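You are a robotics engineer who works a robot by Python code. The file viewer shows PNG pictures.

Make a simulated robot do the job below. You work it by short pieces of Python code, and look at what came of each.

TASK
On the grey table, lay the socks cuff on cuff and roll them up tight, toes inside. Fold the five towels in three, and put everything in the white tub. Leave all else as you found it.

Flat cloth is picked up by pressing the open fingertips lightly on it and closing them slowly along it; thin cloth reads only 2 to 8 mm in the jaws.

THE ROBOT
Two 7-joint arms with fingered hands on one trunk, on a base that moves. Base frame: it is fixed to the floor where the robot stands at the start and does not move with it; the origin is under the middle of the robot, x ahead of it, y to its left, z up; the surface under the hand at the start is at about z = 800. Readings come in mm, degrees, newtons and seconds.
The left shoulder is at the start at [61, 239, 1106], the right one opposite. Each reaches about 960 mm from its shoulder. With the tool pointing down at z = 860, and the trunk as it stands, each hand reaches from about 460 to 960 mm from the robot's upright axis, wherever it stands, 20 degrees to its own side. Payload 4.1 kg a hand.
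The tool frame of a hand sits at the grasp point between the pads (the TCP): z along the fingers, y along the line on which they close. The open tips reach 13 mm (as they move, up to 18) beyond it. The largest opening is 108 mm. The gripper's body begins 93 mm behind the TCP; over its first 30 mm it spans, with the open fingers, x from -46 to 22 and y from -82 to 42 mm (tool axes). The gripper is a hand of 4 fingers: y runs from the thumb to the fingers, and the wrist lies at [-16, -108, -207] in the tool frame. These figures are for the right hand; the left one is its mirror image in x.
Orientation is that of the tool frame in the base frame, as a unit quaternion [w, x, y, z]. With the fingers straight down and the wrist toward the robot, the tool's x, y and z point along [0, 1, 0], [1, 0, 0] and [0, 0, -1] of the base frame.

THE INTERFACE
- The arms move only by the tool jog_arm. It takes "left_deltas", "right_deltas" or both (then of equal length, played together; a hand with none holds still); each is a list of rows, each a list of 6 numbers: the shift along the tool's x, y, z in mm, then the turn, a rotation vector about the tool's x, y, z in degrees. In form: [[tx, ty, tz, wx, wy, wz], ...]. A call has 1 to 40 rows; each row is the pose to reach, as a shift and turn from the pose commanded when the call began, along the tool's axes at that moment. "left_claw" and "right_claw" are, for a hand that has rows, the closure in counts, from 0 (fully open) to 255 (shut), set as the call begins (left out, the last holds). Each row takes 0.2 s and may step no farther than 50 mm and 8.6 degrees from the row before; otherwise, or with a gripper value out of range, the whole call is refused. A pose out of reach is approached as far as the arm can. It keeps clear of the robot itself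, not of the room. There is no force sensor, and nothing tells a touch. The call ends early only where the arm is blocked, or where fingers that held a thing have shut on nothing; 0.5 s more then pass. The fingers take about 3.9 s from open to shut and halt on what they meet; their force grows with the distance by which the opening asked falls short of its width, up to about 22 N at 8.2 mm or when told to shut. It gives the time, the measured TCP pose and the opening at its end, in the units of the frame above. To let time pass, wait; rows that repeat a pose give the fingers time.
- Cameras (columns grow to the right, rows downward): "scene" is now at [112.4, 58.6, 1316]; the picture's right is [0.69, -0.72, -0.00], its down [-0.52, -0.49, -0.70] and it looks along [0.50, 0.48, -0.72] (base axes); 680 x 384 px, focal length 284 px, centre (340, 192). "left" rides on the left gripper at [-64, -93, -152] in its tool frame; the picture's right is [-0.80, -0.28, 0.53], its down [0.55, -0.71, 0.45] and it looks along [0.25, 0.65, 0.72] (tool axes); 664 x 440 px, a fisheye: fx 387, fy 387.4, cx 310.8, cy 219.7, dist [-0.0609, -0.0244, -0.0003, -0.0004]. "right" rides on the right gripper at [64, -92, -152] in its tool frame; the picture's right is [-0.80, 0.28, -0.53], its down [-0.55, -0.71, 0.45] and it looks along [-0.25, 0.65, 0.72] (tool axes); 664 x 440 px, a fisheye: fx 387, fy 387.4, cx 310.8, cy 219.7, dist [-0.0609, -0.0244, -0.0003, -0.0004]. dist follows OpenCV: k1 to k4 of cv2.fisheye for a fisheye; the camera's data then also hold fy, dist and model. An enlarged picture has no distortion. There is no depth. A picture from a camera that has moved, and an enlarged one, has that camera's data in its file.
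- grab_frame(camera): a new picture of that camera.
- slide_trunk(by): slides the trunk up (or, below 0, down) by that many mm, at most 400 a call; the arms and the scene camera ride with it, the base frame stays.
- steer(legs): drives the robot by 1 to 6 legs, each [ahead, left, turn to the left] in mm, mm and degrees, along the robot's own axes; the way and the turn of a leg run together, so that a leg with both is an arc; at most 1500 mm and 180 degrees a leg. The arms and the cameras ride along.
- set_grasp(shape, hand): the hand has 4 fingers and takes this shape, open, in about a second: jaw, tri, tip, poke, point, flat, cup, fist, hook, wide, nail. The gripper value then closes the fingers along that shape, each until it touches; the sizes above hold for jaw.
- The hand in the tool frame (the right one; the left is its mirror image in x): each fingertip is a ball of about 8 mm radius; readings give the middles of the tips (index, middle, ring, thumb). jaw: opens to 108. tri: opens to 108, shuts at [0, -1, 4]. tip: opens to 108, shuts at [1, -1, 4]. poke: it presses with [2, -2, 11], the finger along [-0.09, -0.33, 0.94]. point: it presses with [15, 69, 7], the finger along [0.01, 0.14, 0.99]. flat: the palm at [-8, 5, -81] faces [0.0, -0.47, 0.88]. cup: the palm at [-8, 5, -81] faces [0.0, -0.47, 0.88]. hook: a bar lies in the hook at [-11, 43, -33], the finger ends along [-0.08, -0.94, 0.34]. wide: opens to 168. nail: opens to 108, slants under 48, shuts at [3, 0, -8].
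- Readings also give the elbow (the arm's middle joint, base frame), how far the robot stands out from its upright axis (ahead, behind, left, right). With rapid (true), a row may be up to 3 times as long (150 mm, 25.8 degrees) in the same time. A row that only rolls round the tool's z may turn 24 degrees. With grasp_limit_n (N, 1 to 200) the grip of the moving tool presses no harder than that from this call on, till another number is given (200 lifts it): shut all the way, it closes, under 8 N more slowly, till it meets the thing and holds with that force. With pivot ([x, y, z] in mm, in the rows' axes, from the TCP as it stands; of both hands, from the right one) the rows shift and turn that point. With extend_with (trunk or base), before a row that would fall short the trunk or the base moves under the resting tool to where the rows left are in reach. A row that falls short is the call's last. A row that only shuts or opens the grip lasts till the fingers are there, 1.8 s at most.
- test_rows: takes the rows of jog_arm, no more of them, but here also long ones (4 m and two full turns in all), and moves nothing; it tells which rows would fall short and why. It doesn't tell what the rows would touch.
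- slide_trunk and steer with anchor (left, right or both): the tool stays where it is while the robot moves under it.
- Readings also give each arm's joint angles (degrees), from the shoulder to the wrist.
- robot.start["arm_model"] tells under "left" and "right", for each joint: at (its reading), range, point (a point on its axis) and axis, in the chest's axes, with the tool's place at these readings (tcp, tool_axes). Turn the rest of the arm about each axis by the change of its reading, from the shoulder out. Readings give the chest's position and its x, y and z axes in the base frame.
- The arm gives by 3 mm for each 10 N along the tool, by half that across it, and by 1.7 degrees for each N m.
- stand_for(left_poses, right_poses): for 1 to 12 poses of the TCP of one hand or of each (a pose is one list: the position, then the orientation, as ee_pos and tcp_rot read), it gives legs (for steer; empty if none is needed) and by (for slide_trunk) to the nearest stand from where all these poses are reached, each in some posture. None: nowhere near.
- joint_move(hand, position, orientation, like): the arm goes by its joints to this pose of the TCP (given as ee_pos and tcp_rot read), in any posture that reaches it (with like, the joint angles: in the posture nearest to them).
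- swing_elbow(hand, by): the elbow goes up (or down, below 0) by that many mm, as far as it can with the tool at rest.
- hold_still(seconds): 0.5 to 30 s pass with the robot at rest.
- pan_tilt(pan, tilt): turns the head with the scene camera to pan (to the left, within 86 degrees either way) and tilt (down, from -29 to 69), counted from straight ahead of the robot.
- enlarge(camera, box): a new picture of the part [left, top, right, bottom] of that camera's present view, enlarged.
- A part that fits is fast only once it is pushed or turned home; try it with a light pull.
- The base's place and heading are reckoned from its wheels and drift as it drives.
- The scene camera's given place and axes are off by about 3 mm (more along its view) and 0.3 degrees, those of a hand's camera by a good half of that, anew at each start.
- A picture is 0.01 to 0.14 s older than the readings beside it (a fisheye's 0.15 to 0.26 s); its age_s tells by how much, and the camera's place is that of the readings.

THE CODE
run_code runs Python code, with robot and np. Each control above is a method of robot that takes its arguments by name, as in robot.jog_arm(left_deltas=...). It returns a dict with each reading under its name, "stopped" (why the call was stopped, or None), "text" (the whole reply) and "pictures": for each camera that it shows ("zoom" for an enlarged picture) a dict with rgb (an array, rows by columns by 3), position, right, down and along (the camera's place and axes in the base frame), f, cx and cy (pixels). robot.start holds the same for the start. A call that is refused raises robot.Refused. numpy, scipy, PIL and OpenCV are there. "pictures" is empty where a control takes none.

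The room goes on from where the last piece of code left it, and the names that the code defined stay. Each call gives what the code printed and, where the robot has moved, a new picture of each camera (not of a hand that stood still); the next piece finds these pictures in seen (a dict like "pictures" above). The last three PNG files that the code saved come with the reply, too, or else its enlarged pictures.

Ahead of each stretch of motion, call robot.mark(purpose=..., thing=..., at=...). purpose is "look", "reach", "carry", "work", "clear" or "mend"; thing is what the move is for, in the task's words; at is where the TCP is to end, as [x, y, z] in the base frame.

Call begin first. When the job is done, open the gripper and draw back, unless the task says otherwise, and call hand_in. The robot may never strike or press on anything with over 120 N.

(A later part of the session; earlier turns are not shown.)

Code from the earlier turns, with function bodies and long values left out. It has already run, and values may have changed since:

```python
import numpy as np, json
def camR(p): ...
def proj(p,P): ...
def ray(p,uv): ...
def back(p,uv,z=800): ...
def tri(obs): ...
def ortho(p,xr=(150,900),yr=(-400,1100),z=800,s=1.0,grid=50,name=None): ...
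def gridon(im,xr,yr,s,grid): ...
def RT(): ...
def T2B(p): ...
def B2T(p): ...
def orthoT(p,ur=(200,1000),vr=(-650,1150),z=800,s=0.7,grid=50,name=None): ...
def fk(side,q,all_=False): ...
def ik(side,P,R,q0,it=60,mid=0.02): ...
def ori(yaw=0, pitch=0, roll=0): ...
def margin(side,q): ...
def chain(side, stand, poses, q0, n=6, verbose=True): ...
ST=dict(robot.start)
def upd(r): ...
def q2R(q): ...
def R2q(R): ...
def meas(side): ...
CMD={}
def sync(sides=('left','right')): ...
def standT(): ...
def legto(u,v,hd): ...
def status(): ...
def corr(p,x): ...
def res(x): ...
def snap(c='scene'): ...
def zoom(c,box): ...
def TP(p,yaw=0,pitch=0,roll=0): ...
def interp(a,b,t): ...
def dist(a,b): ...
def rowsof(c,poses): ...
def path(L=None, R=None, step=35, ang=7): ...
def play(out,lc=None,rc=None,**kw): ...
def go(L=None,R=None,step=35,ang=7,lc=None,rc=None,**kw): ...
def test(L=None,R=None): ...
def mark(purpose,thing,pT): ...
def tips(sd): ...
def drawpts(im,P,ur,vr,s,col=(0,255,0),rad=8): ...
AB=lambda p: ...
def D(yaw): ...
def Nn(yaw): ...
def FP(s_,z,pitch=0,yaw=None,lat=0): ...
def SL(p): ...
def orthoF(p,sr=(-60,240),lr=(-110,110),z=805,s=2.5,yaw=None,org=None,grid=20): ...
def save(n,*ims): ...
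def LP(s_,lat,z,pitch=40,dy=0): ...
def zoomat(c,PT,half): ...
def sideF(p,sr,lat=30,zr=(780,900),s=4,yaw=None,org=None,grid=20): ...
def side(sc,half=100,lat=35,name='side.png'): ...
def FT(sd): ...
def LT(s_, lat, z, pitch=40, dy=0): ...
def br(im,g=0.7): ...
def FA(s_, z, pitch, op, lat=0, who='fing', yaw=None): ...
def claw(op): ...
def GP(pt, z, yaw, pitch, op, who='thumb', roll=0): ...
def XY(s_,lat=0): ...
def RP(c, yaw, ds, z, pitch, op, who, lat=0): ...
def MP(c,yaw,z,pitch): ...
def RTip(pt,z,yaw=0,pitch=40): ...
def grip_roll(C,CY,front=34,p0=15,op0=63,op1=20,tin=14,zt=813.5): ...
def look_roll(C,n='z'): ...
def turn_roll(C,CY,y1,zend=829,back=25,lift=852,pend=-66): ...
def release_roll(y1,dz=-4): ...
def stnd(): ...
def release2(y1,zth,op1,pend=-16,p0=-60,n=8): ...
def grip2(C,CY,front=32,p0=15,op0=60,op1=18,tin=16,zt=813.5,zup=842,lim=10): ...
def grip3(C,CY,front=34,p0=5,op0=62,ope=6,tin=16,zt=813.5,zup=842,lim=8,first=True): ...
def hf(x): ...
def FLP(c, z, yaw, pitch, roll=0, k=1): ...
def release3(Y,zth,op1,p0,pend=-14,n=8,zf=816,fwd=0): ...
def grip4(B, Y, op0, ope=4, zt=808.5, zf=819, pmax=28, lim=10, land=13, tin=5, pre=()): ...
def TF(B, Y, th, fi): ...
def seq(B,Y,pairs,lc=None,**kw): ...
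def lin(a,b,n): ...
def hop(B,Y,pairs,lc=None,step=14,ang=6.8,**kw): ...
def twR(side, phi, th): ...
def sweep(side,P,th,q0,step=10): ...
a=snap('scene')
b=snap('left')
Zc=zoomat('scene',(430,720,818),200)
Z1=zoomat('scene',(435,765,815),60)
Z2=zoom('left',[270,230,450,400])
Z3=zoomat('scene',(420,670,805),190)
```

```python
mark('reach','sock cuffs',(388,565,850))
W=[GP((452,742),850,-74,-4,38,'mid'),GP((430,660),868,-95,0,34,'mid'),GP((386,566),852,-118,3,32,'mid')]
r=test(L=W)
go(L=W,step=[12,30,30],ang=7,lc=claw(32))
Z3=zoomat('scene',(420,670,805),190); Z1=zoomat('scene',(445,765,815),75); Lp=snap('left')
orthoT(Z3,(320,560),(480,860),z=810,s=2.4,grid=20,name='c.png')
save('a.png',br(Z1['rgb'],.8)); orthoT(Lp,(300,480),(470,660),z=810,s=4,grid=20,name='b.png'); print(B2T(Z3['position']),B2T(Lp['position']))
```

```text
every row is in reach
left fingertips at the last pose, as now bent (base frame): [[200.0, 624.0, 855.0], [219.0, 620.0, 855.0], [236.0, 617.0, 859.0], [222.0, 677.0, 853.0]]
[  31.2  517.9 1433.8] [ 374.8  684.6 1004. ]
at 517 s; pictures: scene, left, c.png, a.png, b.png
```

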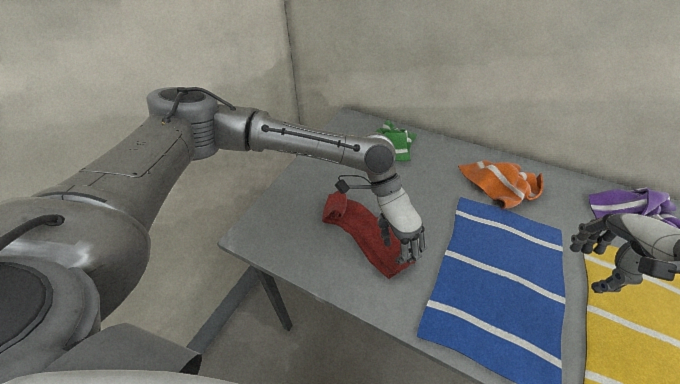

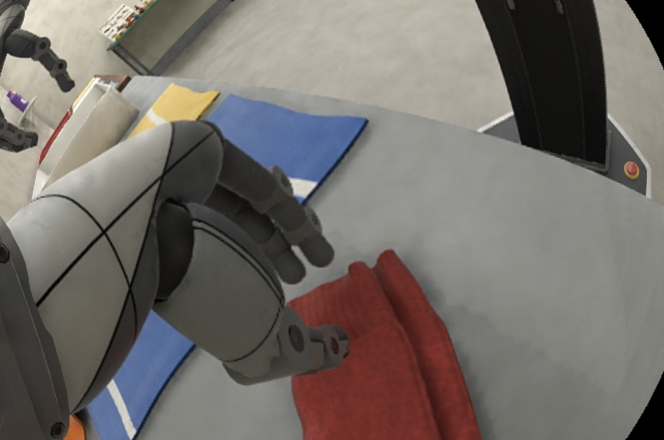

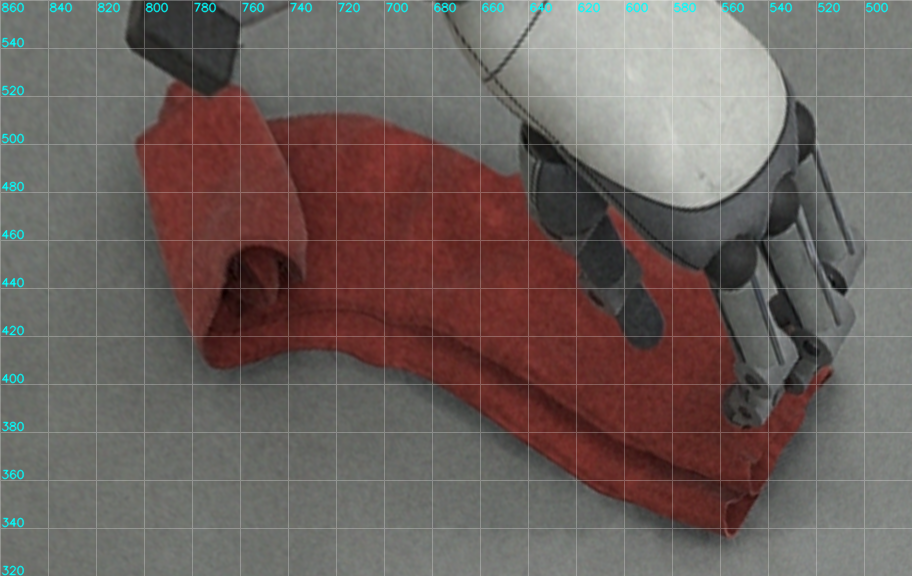

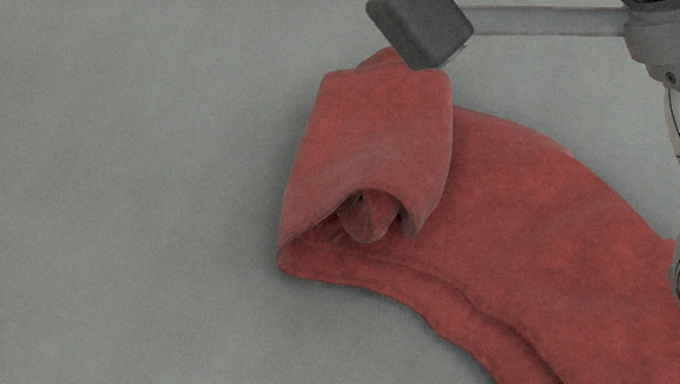

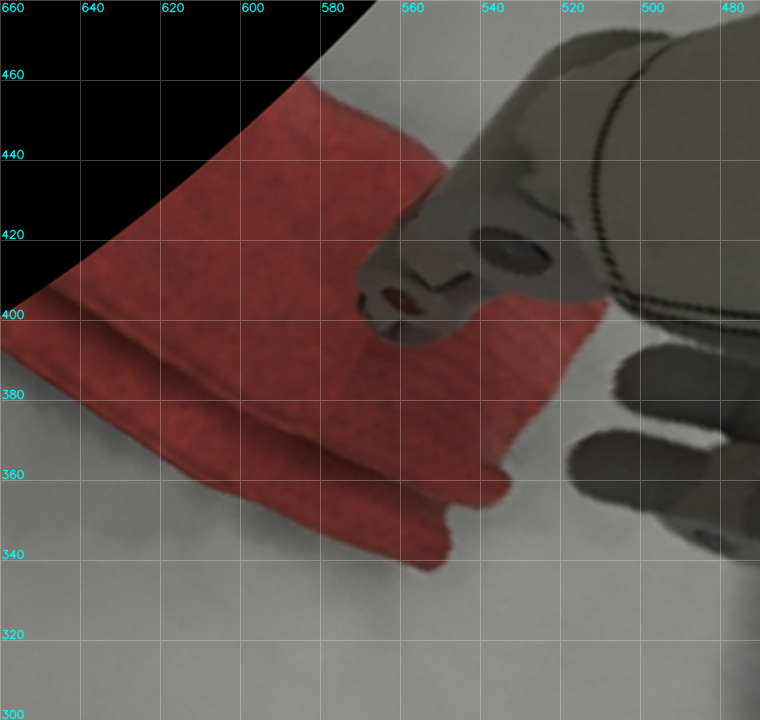

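```python
mark('reach','sock cuffs',(384,563,811))
Cc=np.array([384,563.])
go(L=[GP(Cc,822,-119,3,0,'mid'),GP(Cc,811,-119,3,0,'mid')],step=[16,6])
play({'left':[CMD['left']]*8},lc=255,grasp_limit_n=10)
print(ST['left_opening'],tips('left'))
mark('work','socks: wrap the legs round the roll',(415,844,830))
go(L=[GP(Cc+np.array([5,10]),845,-117,5,0,'mid'),GP(Cc+np.array([15,36]),885,-112,8,0,'mid')],step=14)
Z3=zoomat('scene',(420,670,840),170); Lp=snap('left'); save('a.png',br(Z3['rgb'],.8),br(Lp['rgb']))
```

```text
0.0 [[371.1 562.8 814. ]
 [389.5 553.6 813.5]
 [408.  550.1 818.3]
 [387.1 572.9 812.1]]
at 524 s; pictures: scene, left, a.png
```

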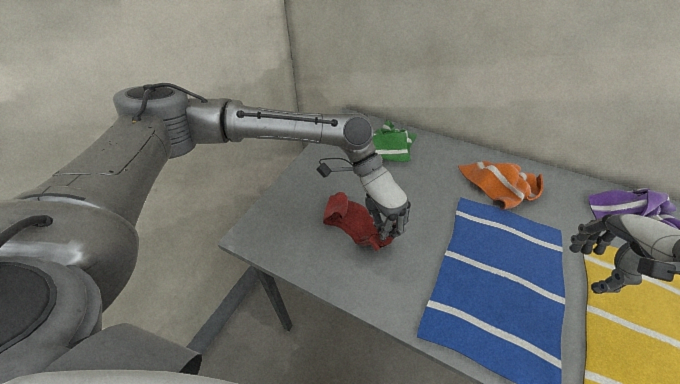

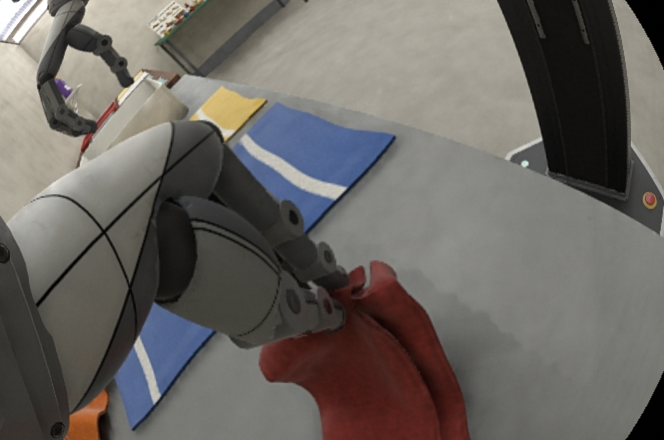

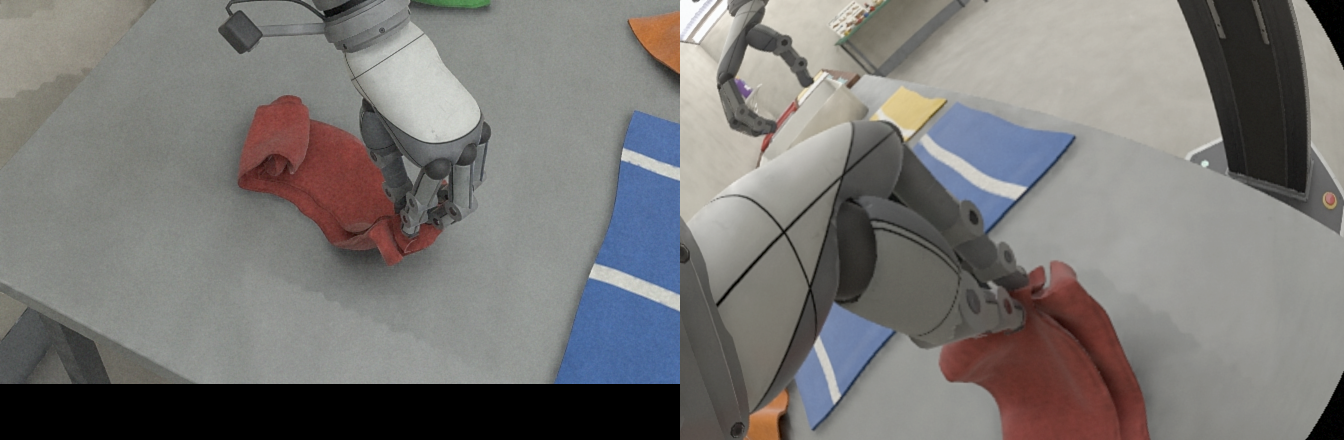

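```python
W=[GP((419,640),918,-105,11,0,'mid'),GP((438,690),944,-96,15,0,'mid'),GP((446,745),950,-86,19,0,'mid'),GP((438,795),926,-77,24,0,'mid'),GP((428,824),888,-72,28,0,'mid')]
r=test(L=W)
if 'every row' in r['text']:
    go(L=W,step=18,ang=6)
Z3=zoomat('scene',(440,775,840),110); Lp=snap('left'); save('a.png',br(Z3['rgb'],.8),br(Lp['rgb']))
```

```text
every row is in reach
left fingertips at the last pose, as now bent (base frame): [[178.0, 900.0, 891.0], [195.0, 910.0, 891.0], [206.0, 926.0, 893.0], [178.0, 916.0, 884.0]]
at 529 s; pictures: scene, left, a.png
```

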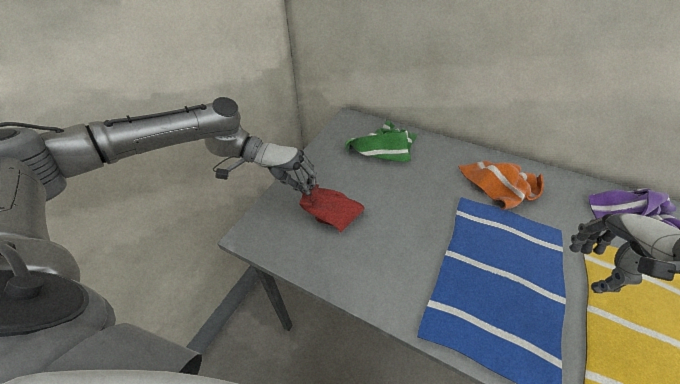

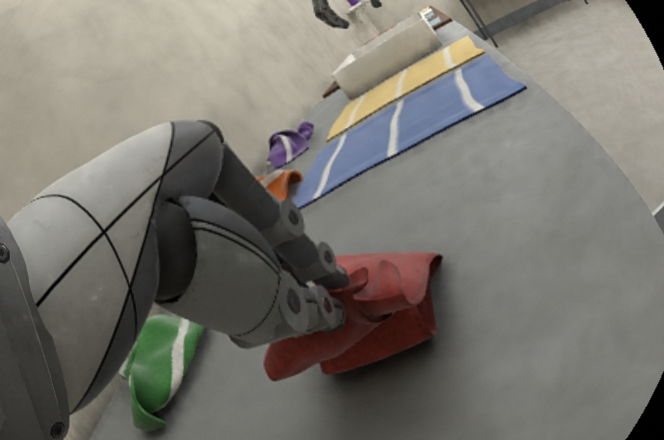

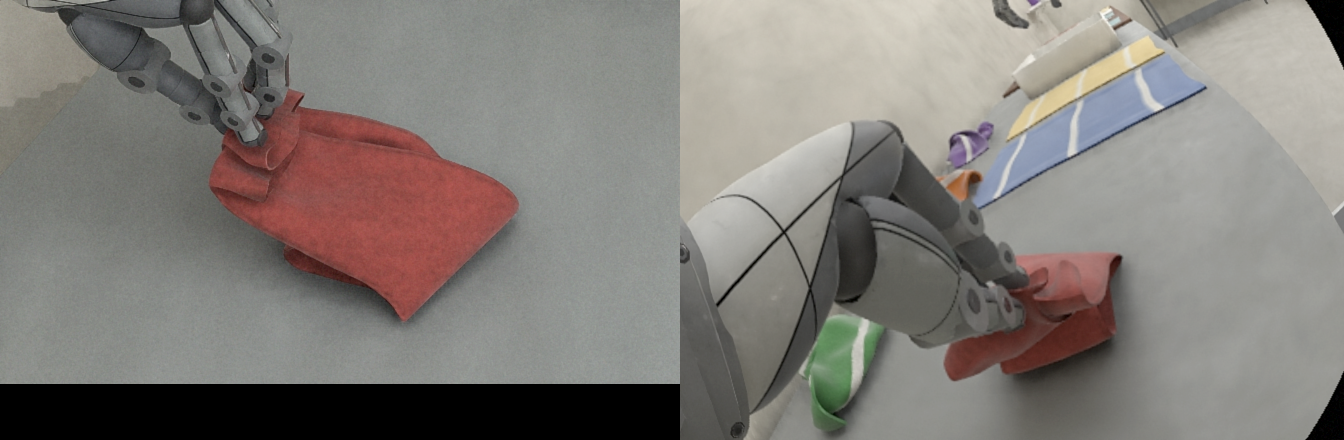

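```python
Z2=zoom('left',[290,220,470,400]); save('a.png',br(Z2['rgb'],.7))
orthoT(Z3,(340,560),(640,900),z=812,s=3,grid=20,name='b.png')
orthoT(Lp,(340,560),(640,900),z=812,s=3,grid=20,name='c.png')
print(tri([(Z3,(404,319)),(Lp,(441,257))]), B2T(tri([(Z3,(404,319)),(Lp,(441,257))])[0]))
print(B2T(tri([(Z3,(287,258)),(Lp,(434,335))])[0]))
```

```text
(array([188.8, 798.3, 805.7]), [0.003916324393912553, 0.0039163243938852565]) [401.5 715.3 805.7]
[405.9 793.5 807.6]
at 529 s; pictures: a.png, b.png, c.png
```

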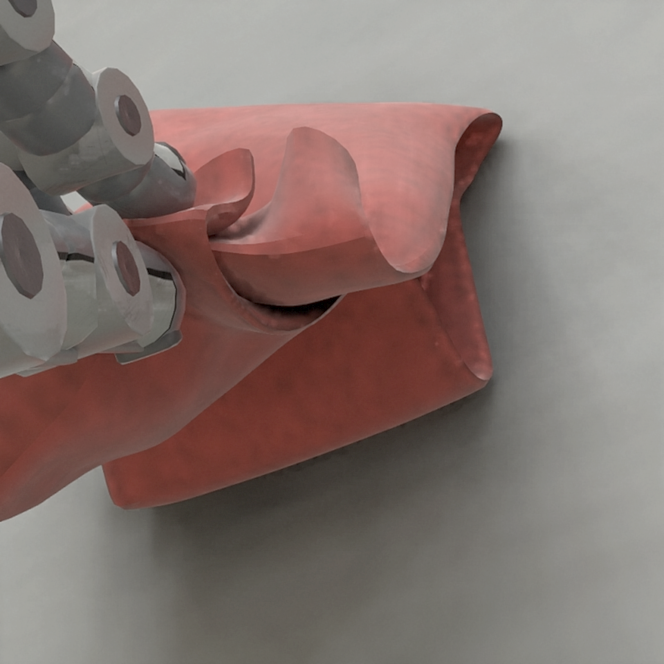

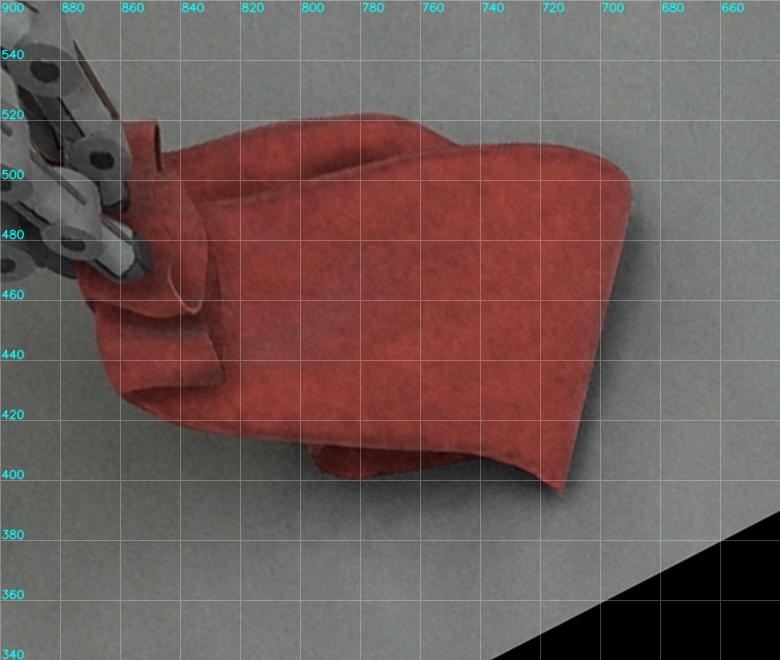

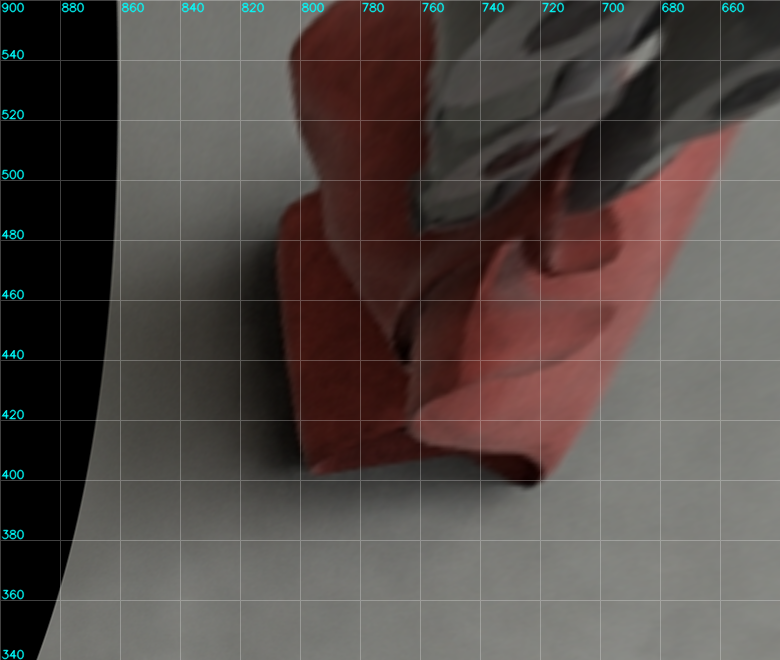

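```python
status()
go(L=[GP((424,852),915,-74,22,0,'mid')],step=8,ang=6)
status()
Z3=zoomat('scene',(440,785,840),110); Lp=snap('left'); save('a.png',br(Z3['rgb'],.8),br(Lp['rgb']))
orthoT(Z3,(340,560),(640,900),z=812,s=3,grid=20,name='b.png')
orthoT(Lp,(340,560),(640,900),z=812,s=3,grid=20,name='c.png')
```

```text
t 529.2 stand [-92.9 476.1   9.4] chest z 1228.4 out [610.0, 290.0, 640.0, 680.0]
left [426.6 825.5 893.3] yaw -72 pitch 28 open 0.0 cmd-err [-0.9 -0.3  1.8] q [ 40.  71. -51.  97. 143. -48. -82.] elb [  69. 1082. 1153.]
right [ 418.4  258.6 1000.7] yaw 15 pitch 0 open 53.9 cmd-err [-1.6 -1.4  0.7] q [  59.   94.  -62.  135. -119.   57. -118.] elb [ 199.  -84. 1305.]
t 530.8 stand [-92.8 476.1   9.4] chest z 1229.1 out [620.0, 290.0, 650.0, 680.0]
left [422.3 852.5 919.8] yaw -74 pitch 22 open 0.0 cmd-err [-1.2 -0.9  1.1] q [ 45.  75. -54.  98. 140. -52. -78.] elb [  70. 1088. 1188.]
right [ 418.3  258.6 1000.6] yaw 15 pitch 0 open 53.9 cmd-err [-1.7 -1.4  0.6] q [  59.   94.  -62.  135. -120.   57. -118.] elb [ 199.  -84. 1306.]
at 531 s; pictures: scene, left, a.png, b.png, c.png
```

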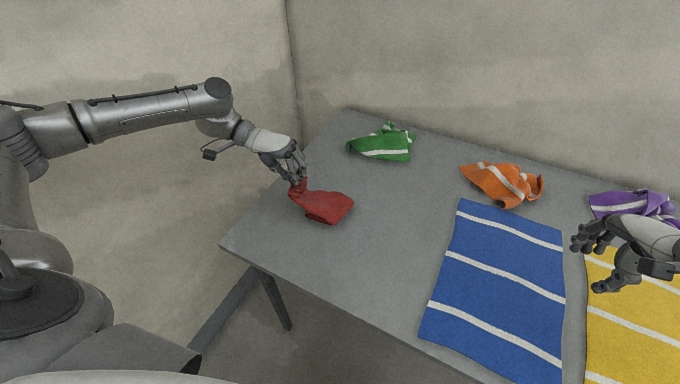

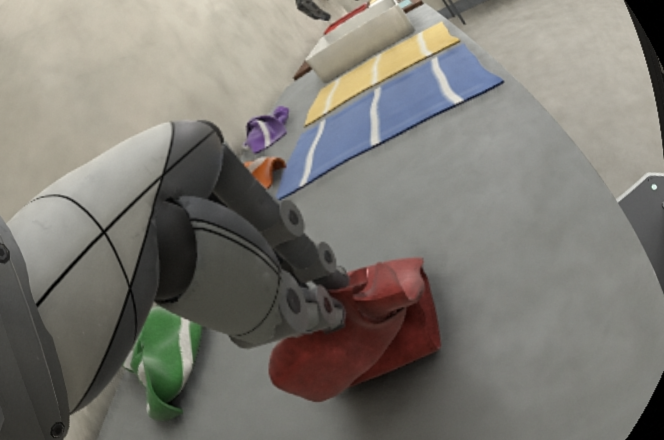

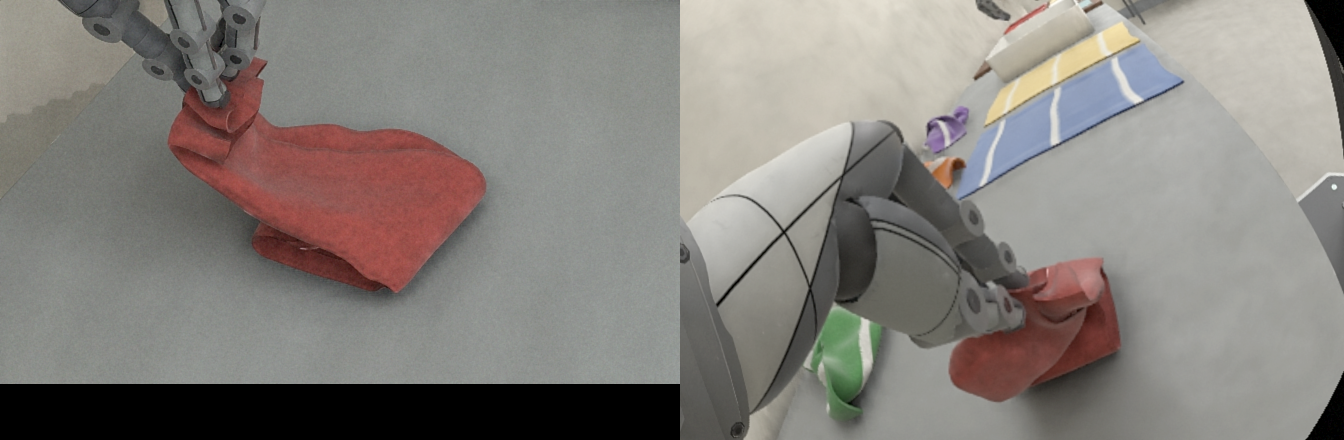

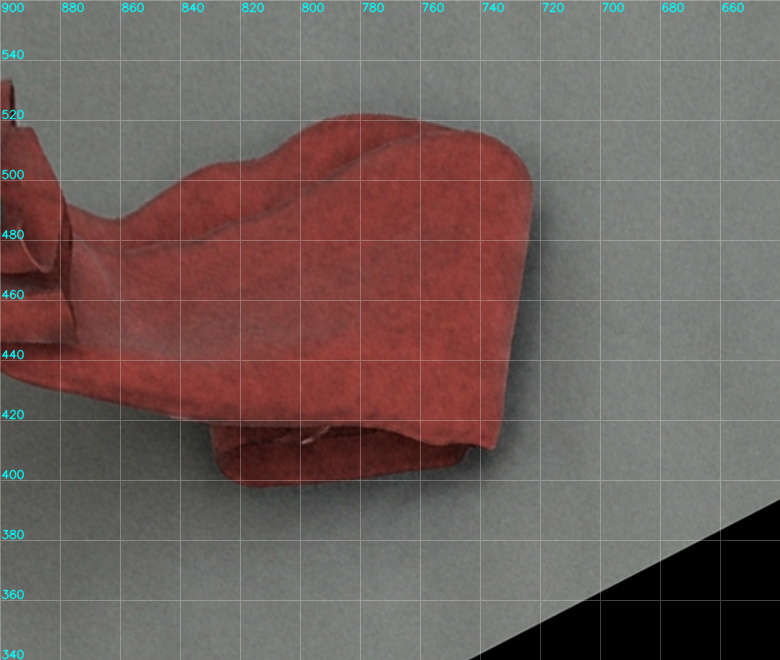

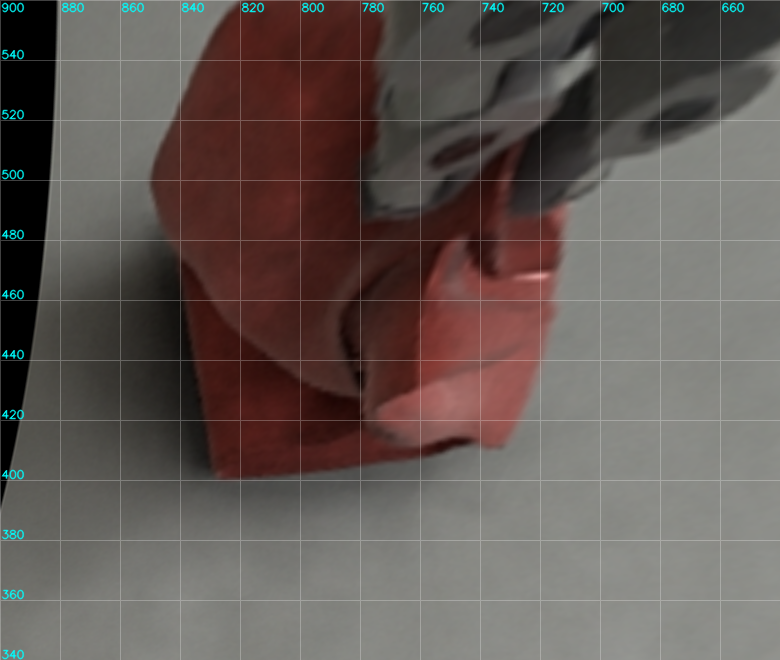

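```python
mark('mend','socks: raise the legs off the loosened turn',(440,765,972))
go(L=[GP((430,820),942,-78,18,0,'mid'),GP((438,785),966,-84,12,0,'mid'),GP((440,755),972,-90,8,0,'mid')],step=14,ang=6)
Z3=zoomat('scene',(440,790,850),110); Lp=snap('left'); save('a.png',br(Z3['rgb'],.8),br(Lp['rgb']))
Z1=zoomat('scene',(440,800,815),60); save('b.png',br(Z1['rgb'],.7))
orthoT(Lp,(340,560),(640,900),z=812,s=3,grid=20,name='c.png')
```

```text
at 535 s; pictures: scene, left, a.png, b.png, c.png
```

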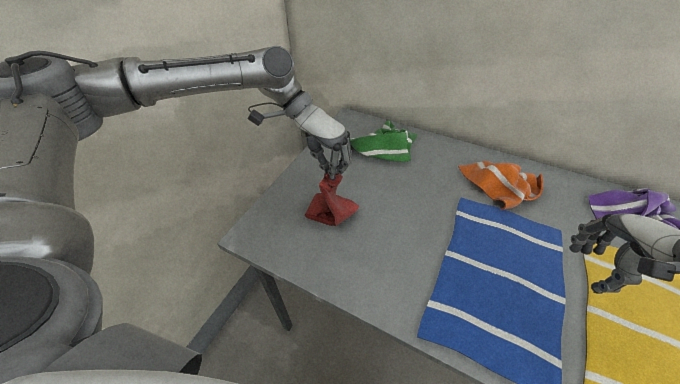

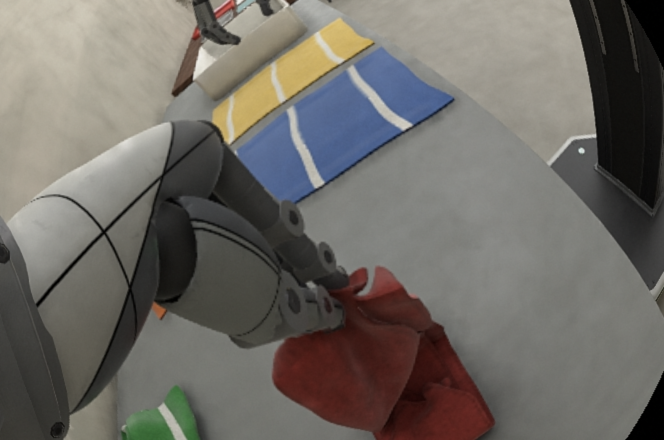

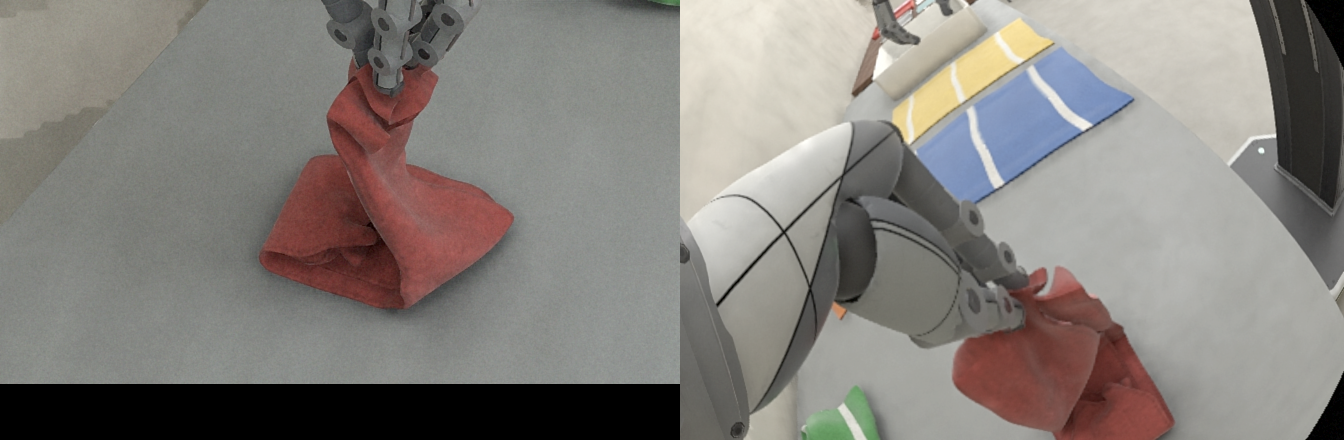

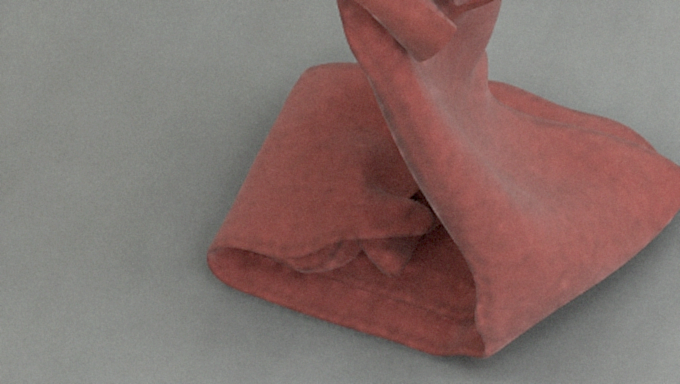

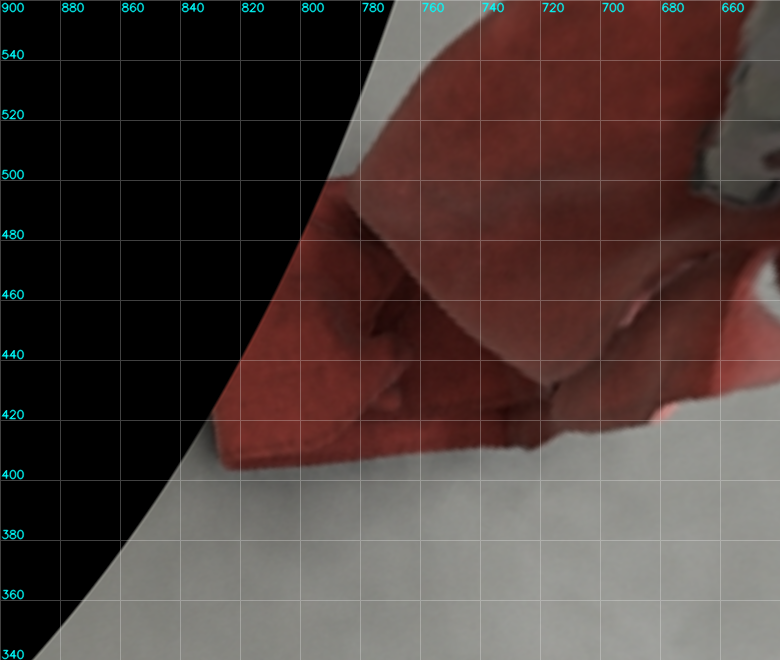

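```python
mark('mend','socks: lift by the cuffs to lay them out again',(450,560,1190))
ims=[]
for z in (995,1020):
    go(L=[GP((442,752),z,-90,6,0,'mid')],step=14,ang=6)
    Z3=zoomat('scene',(440,780,860),110); ims.append(br(Z3['rgb'],.8))
    ims.append(orthoT(Z3,(370,562),(680,880),z=806,s=2,grid=20))
save('a.png',*ims[:2]); save('b.png',*ims[2:])
```

```text
at 538 s; pictures: scene, left, a.png, b.png
```

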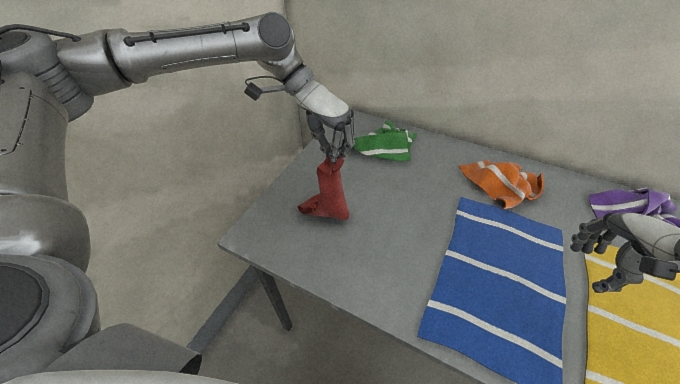

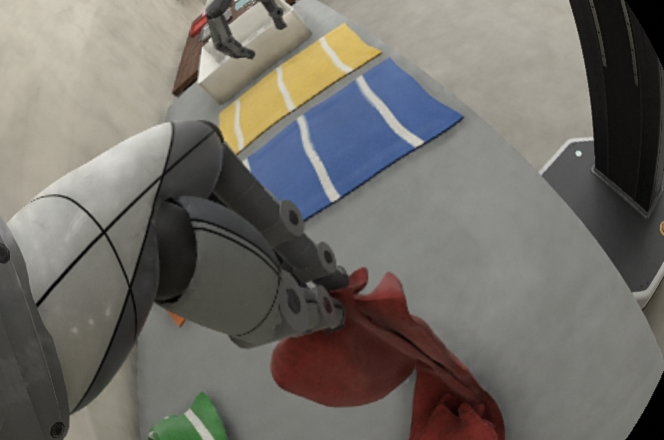

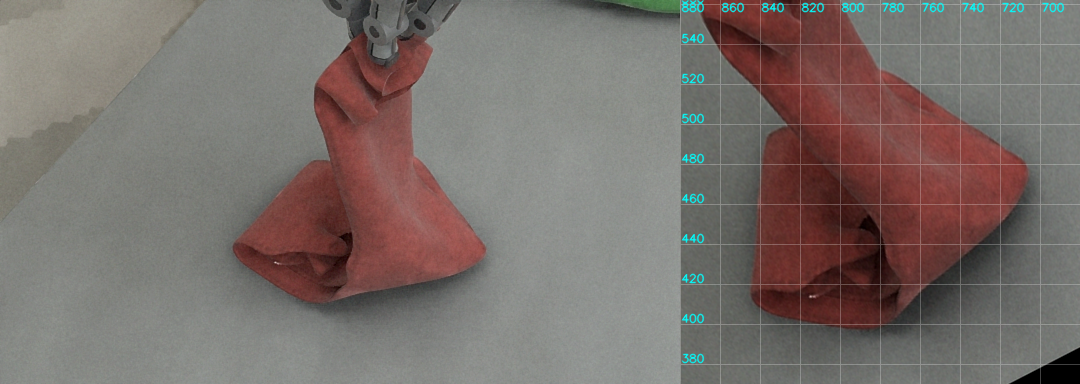

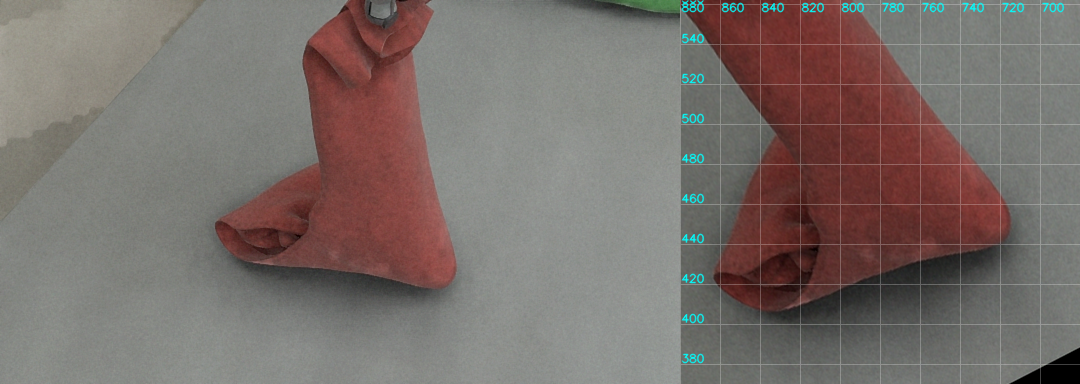

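```python
W=[GP((446,720),1110,-88,4,0,'mid'),GP((446,650),1170,-82,2,0,'mid'),GP((440,570),1180,-75,0,0,'mid')]
r=test(L=W)
if 'every row' in r['text']: go(L=W,step=22,ang=6)
status()
Z3=zoomat('scene',(440,570,990),230); Rp=snap('right'); save('a.png',br(Z3['rgb'],.8),br(Rp['rgb']))
```

```text
every row is in reach
left fingertips at the last pose, as now bent (base frame): [[259.0, 659.0, 1181.0], [276.0, 669.0, 1182.0], [289.0, 683.0, 1186.0], [260.0, 676.0, 1181.0]]
t 542.2 stand [-92.8 476.1   9.4] chest z 1228.7 out [590.0, 290.0, 490.0, 680.0]
left [ 439.9  569.1 1185.1] yaw -75 pitch 0 open 0.0 cmd-err [-0.1 -0.9  1.1] q [ 97.  57. -68. 117. 111. -56.  -2.] elb [ 236.  965. 1364.]
right [ 418.5  257.5 1000.4] yaw 15 pitch 0 open 53.9 cmd-err [-1.5 -2.5  0.4] q [  59.   94.  -62.  135. -119.   57. -118.] elb [ 199.  -84. 1306.]
at 543 s; pictures: scene, left, a.png
```

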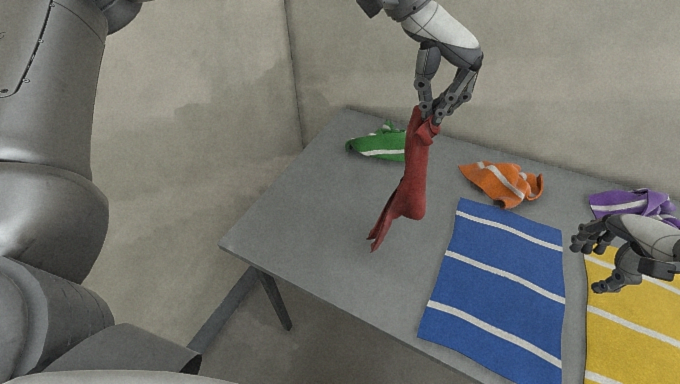

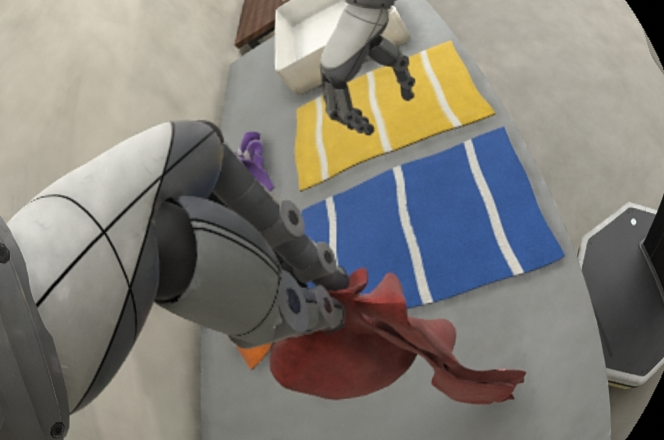

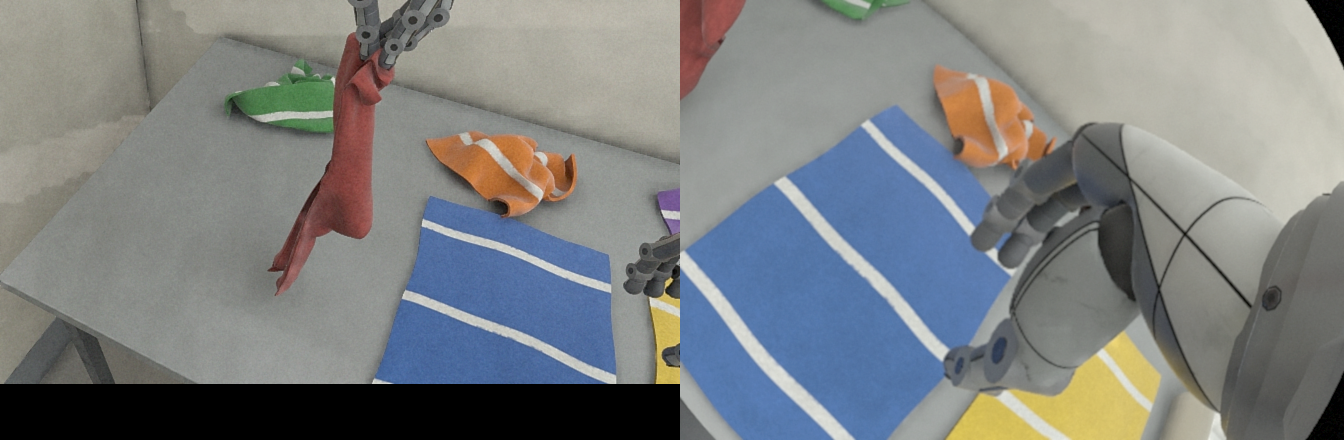

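```python
Lp=snap('left'); Z2=zoom('left',[370,280,540,430]); Z1=zoomat('scene',(410,575,930),110)
save('a.png',br(Z2['rgb'],.7)); save('b.png',br(Z1['rgb'],.7))
for n_,a,b in (('toeA',(278,295),(525,373)),('toeB',(268,272),(513,400)),('heel',(365,233),(453,325))):
    X,e=tri([(Z3,a),(Lp,b)]); print(n_,B2T(X),e)
```

```text
toeA [352.8 602.5 865.4] [1.4291604890878287, 1.429160489087666]
toeB [373.6 628.6 871.6] [3.9881884110868335, 3.9881884110868677]
heel [417.3 534.3 960. ] [5.827041732164996, 5.827041732165098]
at 546 s; pictures: a.png, b.png
```

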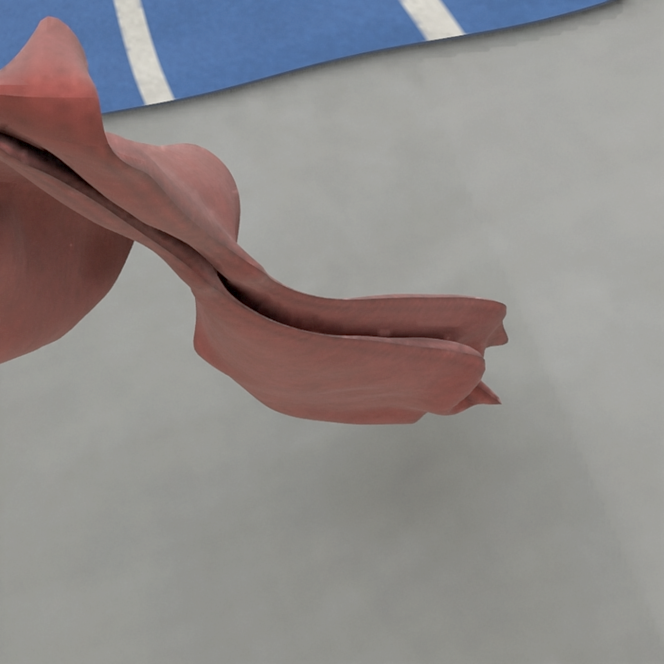

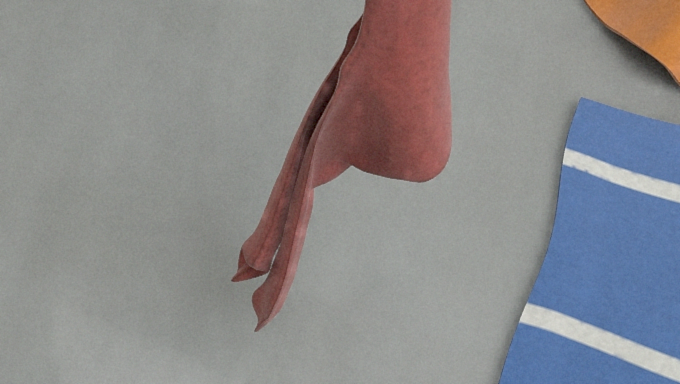

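```python
mark('mend','socks: lay out flat again',(428,900,822))
W=[GP((500,485),1142,-80,0,0,'mid'),GP((508,545),1112,-80,0,0,'mid'),GP((507,615),1062,-80,2,0,'mid'),GP((497,685),1005,-78,5,0,'mid')]
W2=[GP((480,755),945,-75,8,0,'mid'),GP((457,825),885,-72,11,0,'mid'),GP((437,882),838,-70,14,0,'mid'),GP((430,900),824,-70,14,0,'mid')]
r=test(L=W+W2)
if 'every row' in r['text']: go(L=W,step=[20,22,22,22],ang=6)
Z3=zoomat('scene',(470,640,860),170); Lp=snap('left'); save('a.png',br(Z3['rgb'],.8),br(Lp['rgb']))
```

```text
every row is in reach
left fingertips at the last pose, as now bent (base frame): [[159.0, 973.0, 826.0], [175.0, 985.0, 827.0], [187.0, 1000.0, 829.0], [159.0, 989.0, 822.0]]
at 550 s; pictures: scene, left, a.png
```

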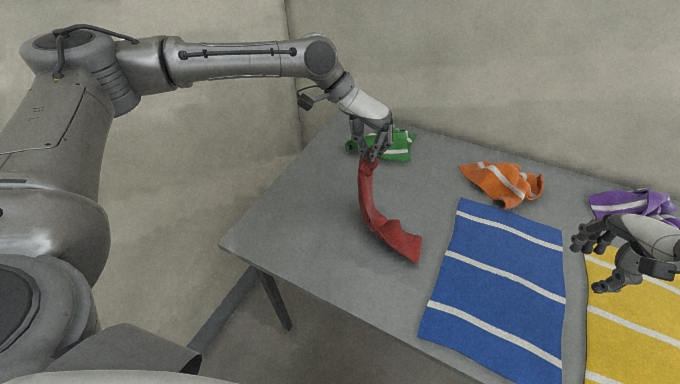

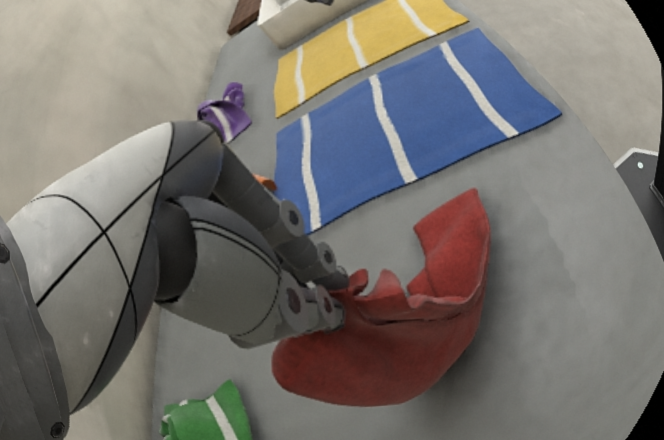

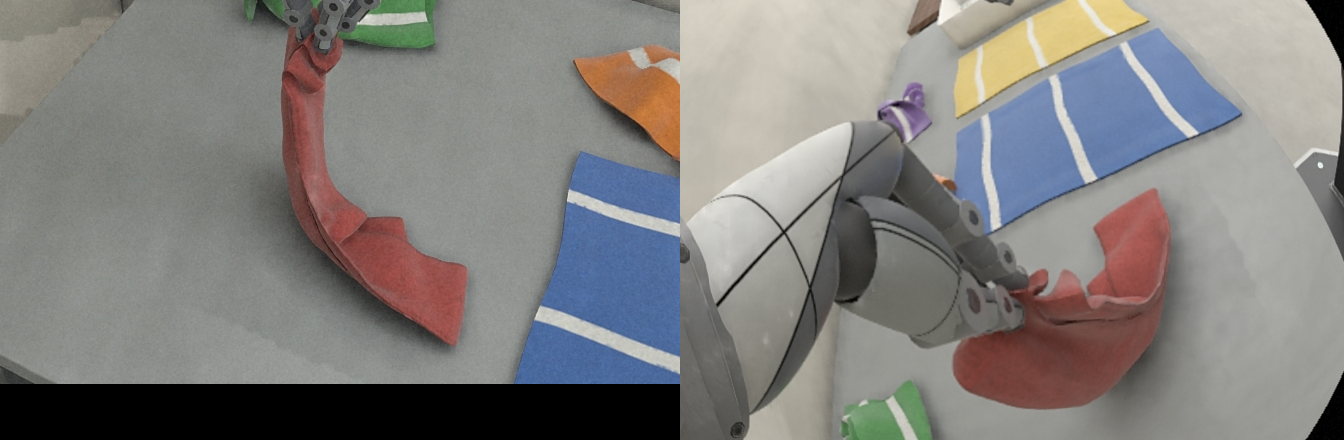

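```python
Z1=zoomat('scene',(465,600,815),90); Z2=zoom('left',[370,170,530,330])
save('a.png',br(Z1['rgb'],.7)); save('b.png',br(Z2['rgb'],.7))
orthoT(Z1,(380,580),(480,720),z=806,s=3,grid=20,name='c.png')
```

```text
at 550 s; pictures: a.png, b.png, c.png
```

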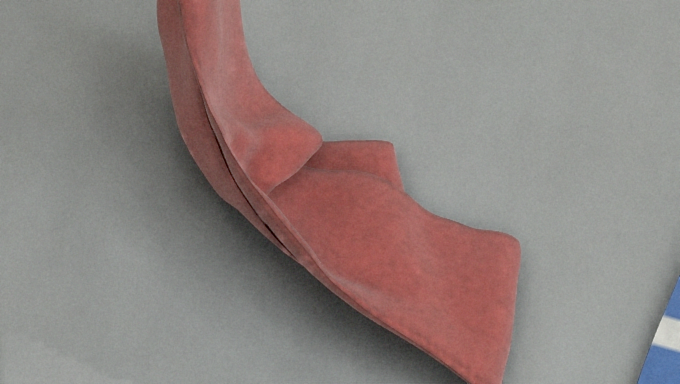

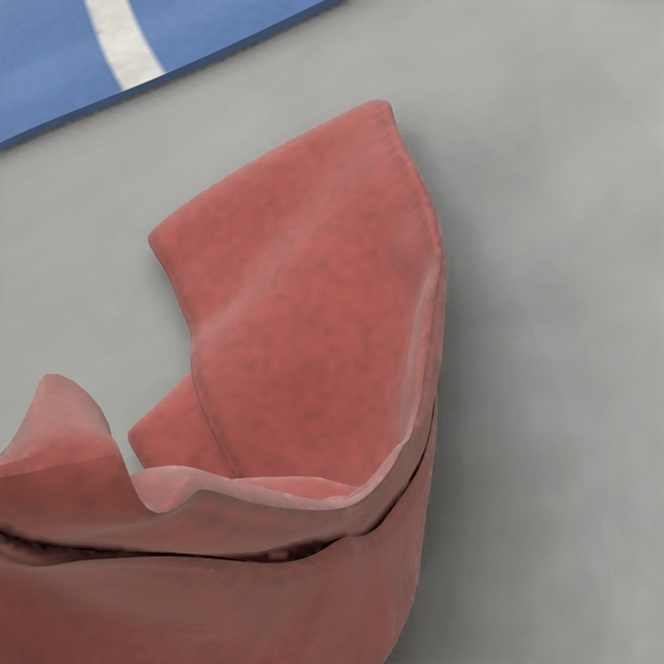

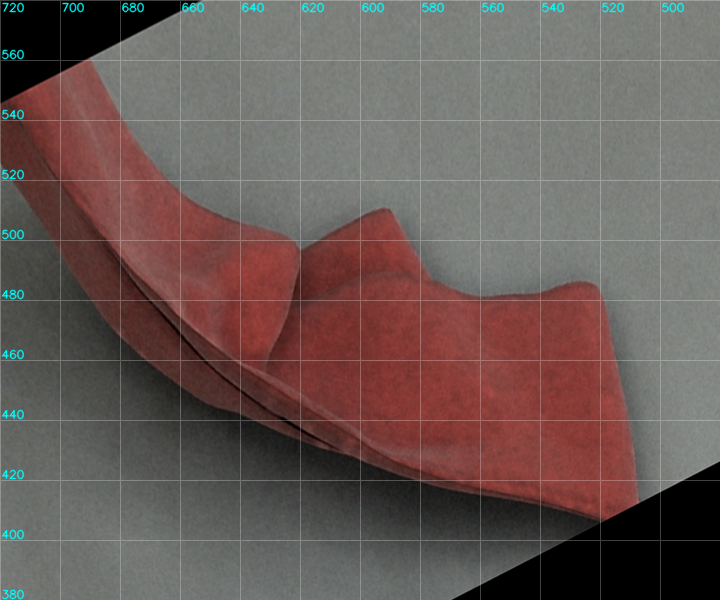

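```python
W2=[GP((468,745),945,-72,8,0,'mid'),GP((430,803),885,-66,11,0,'mid'),GP((397,853),840,-62,14,0,'mid'),GP((385,872),826,-60,14,0,'mid')]
r=test(L=W2)
if 'every row' in r['text']: go(L=W2,step=20,ang=6)
Z3=zoomat('scene',(440,700,810),200); Lp=snap('left'); save('a.png',br(Z3['rgb'],.8),br(Lp['rgb']))
orthoT(Z3,(320,560),(480,920),z=808,s=2.4,grid=20,name='c.png');
```

```text
every row is in reach
left fingertips at the last pose, as now bent (base frame): [[126.0, 933.0, 828.0], [139.0, 947.0, 829.0], [148.0, 964.0, 831.0], [122.0, 949.0, 824.0]]
at 556 s; pictures: scene, left, a.png, c.png
```

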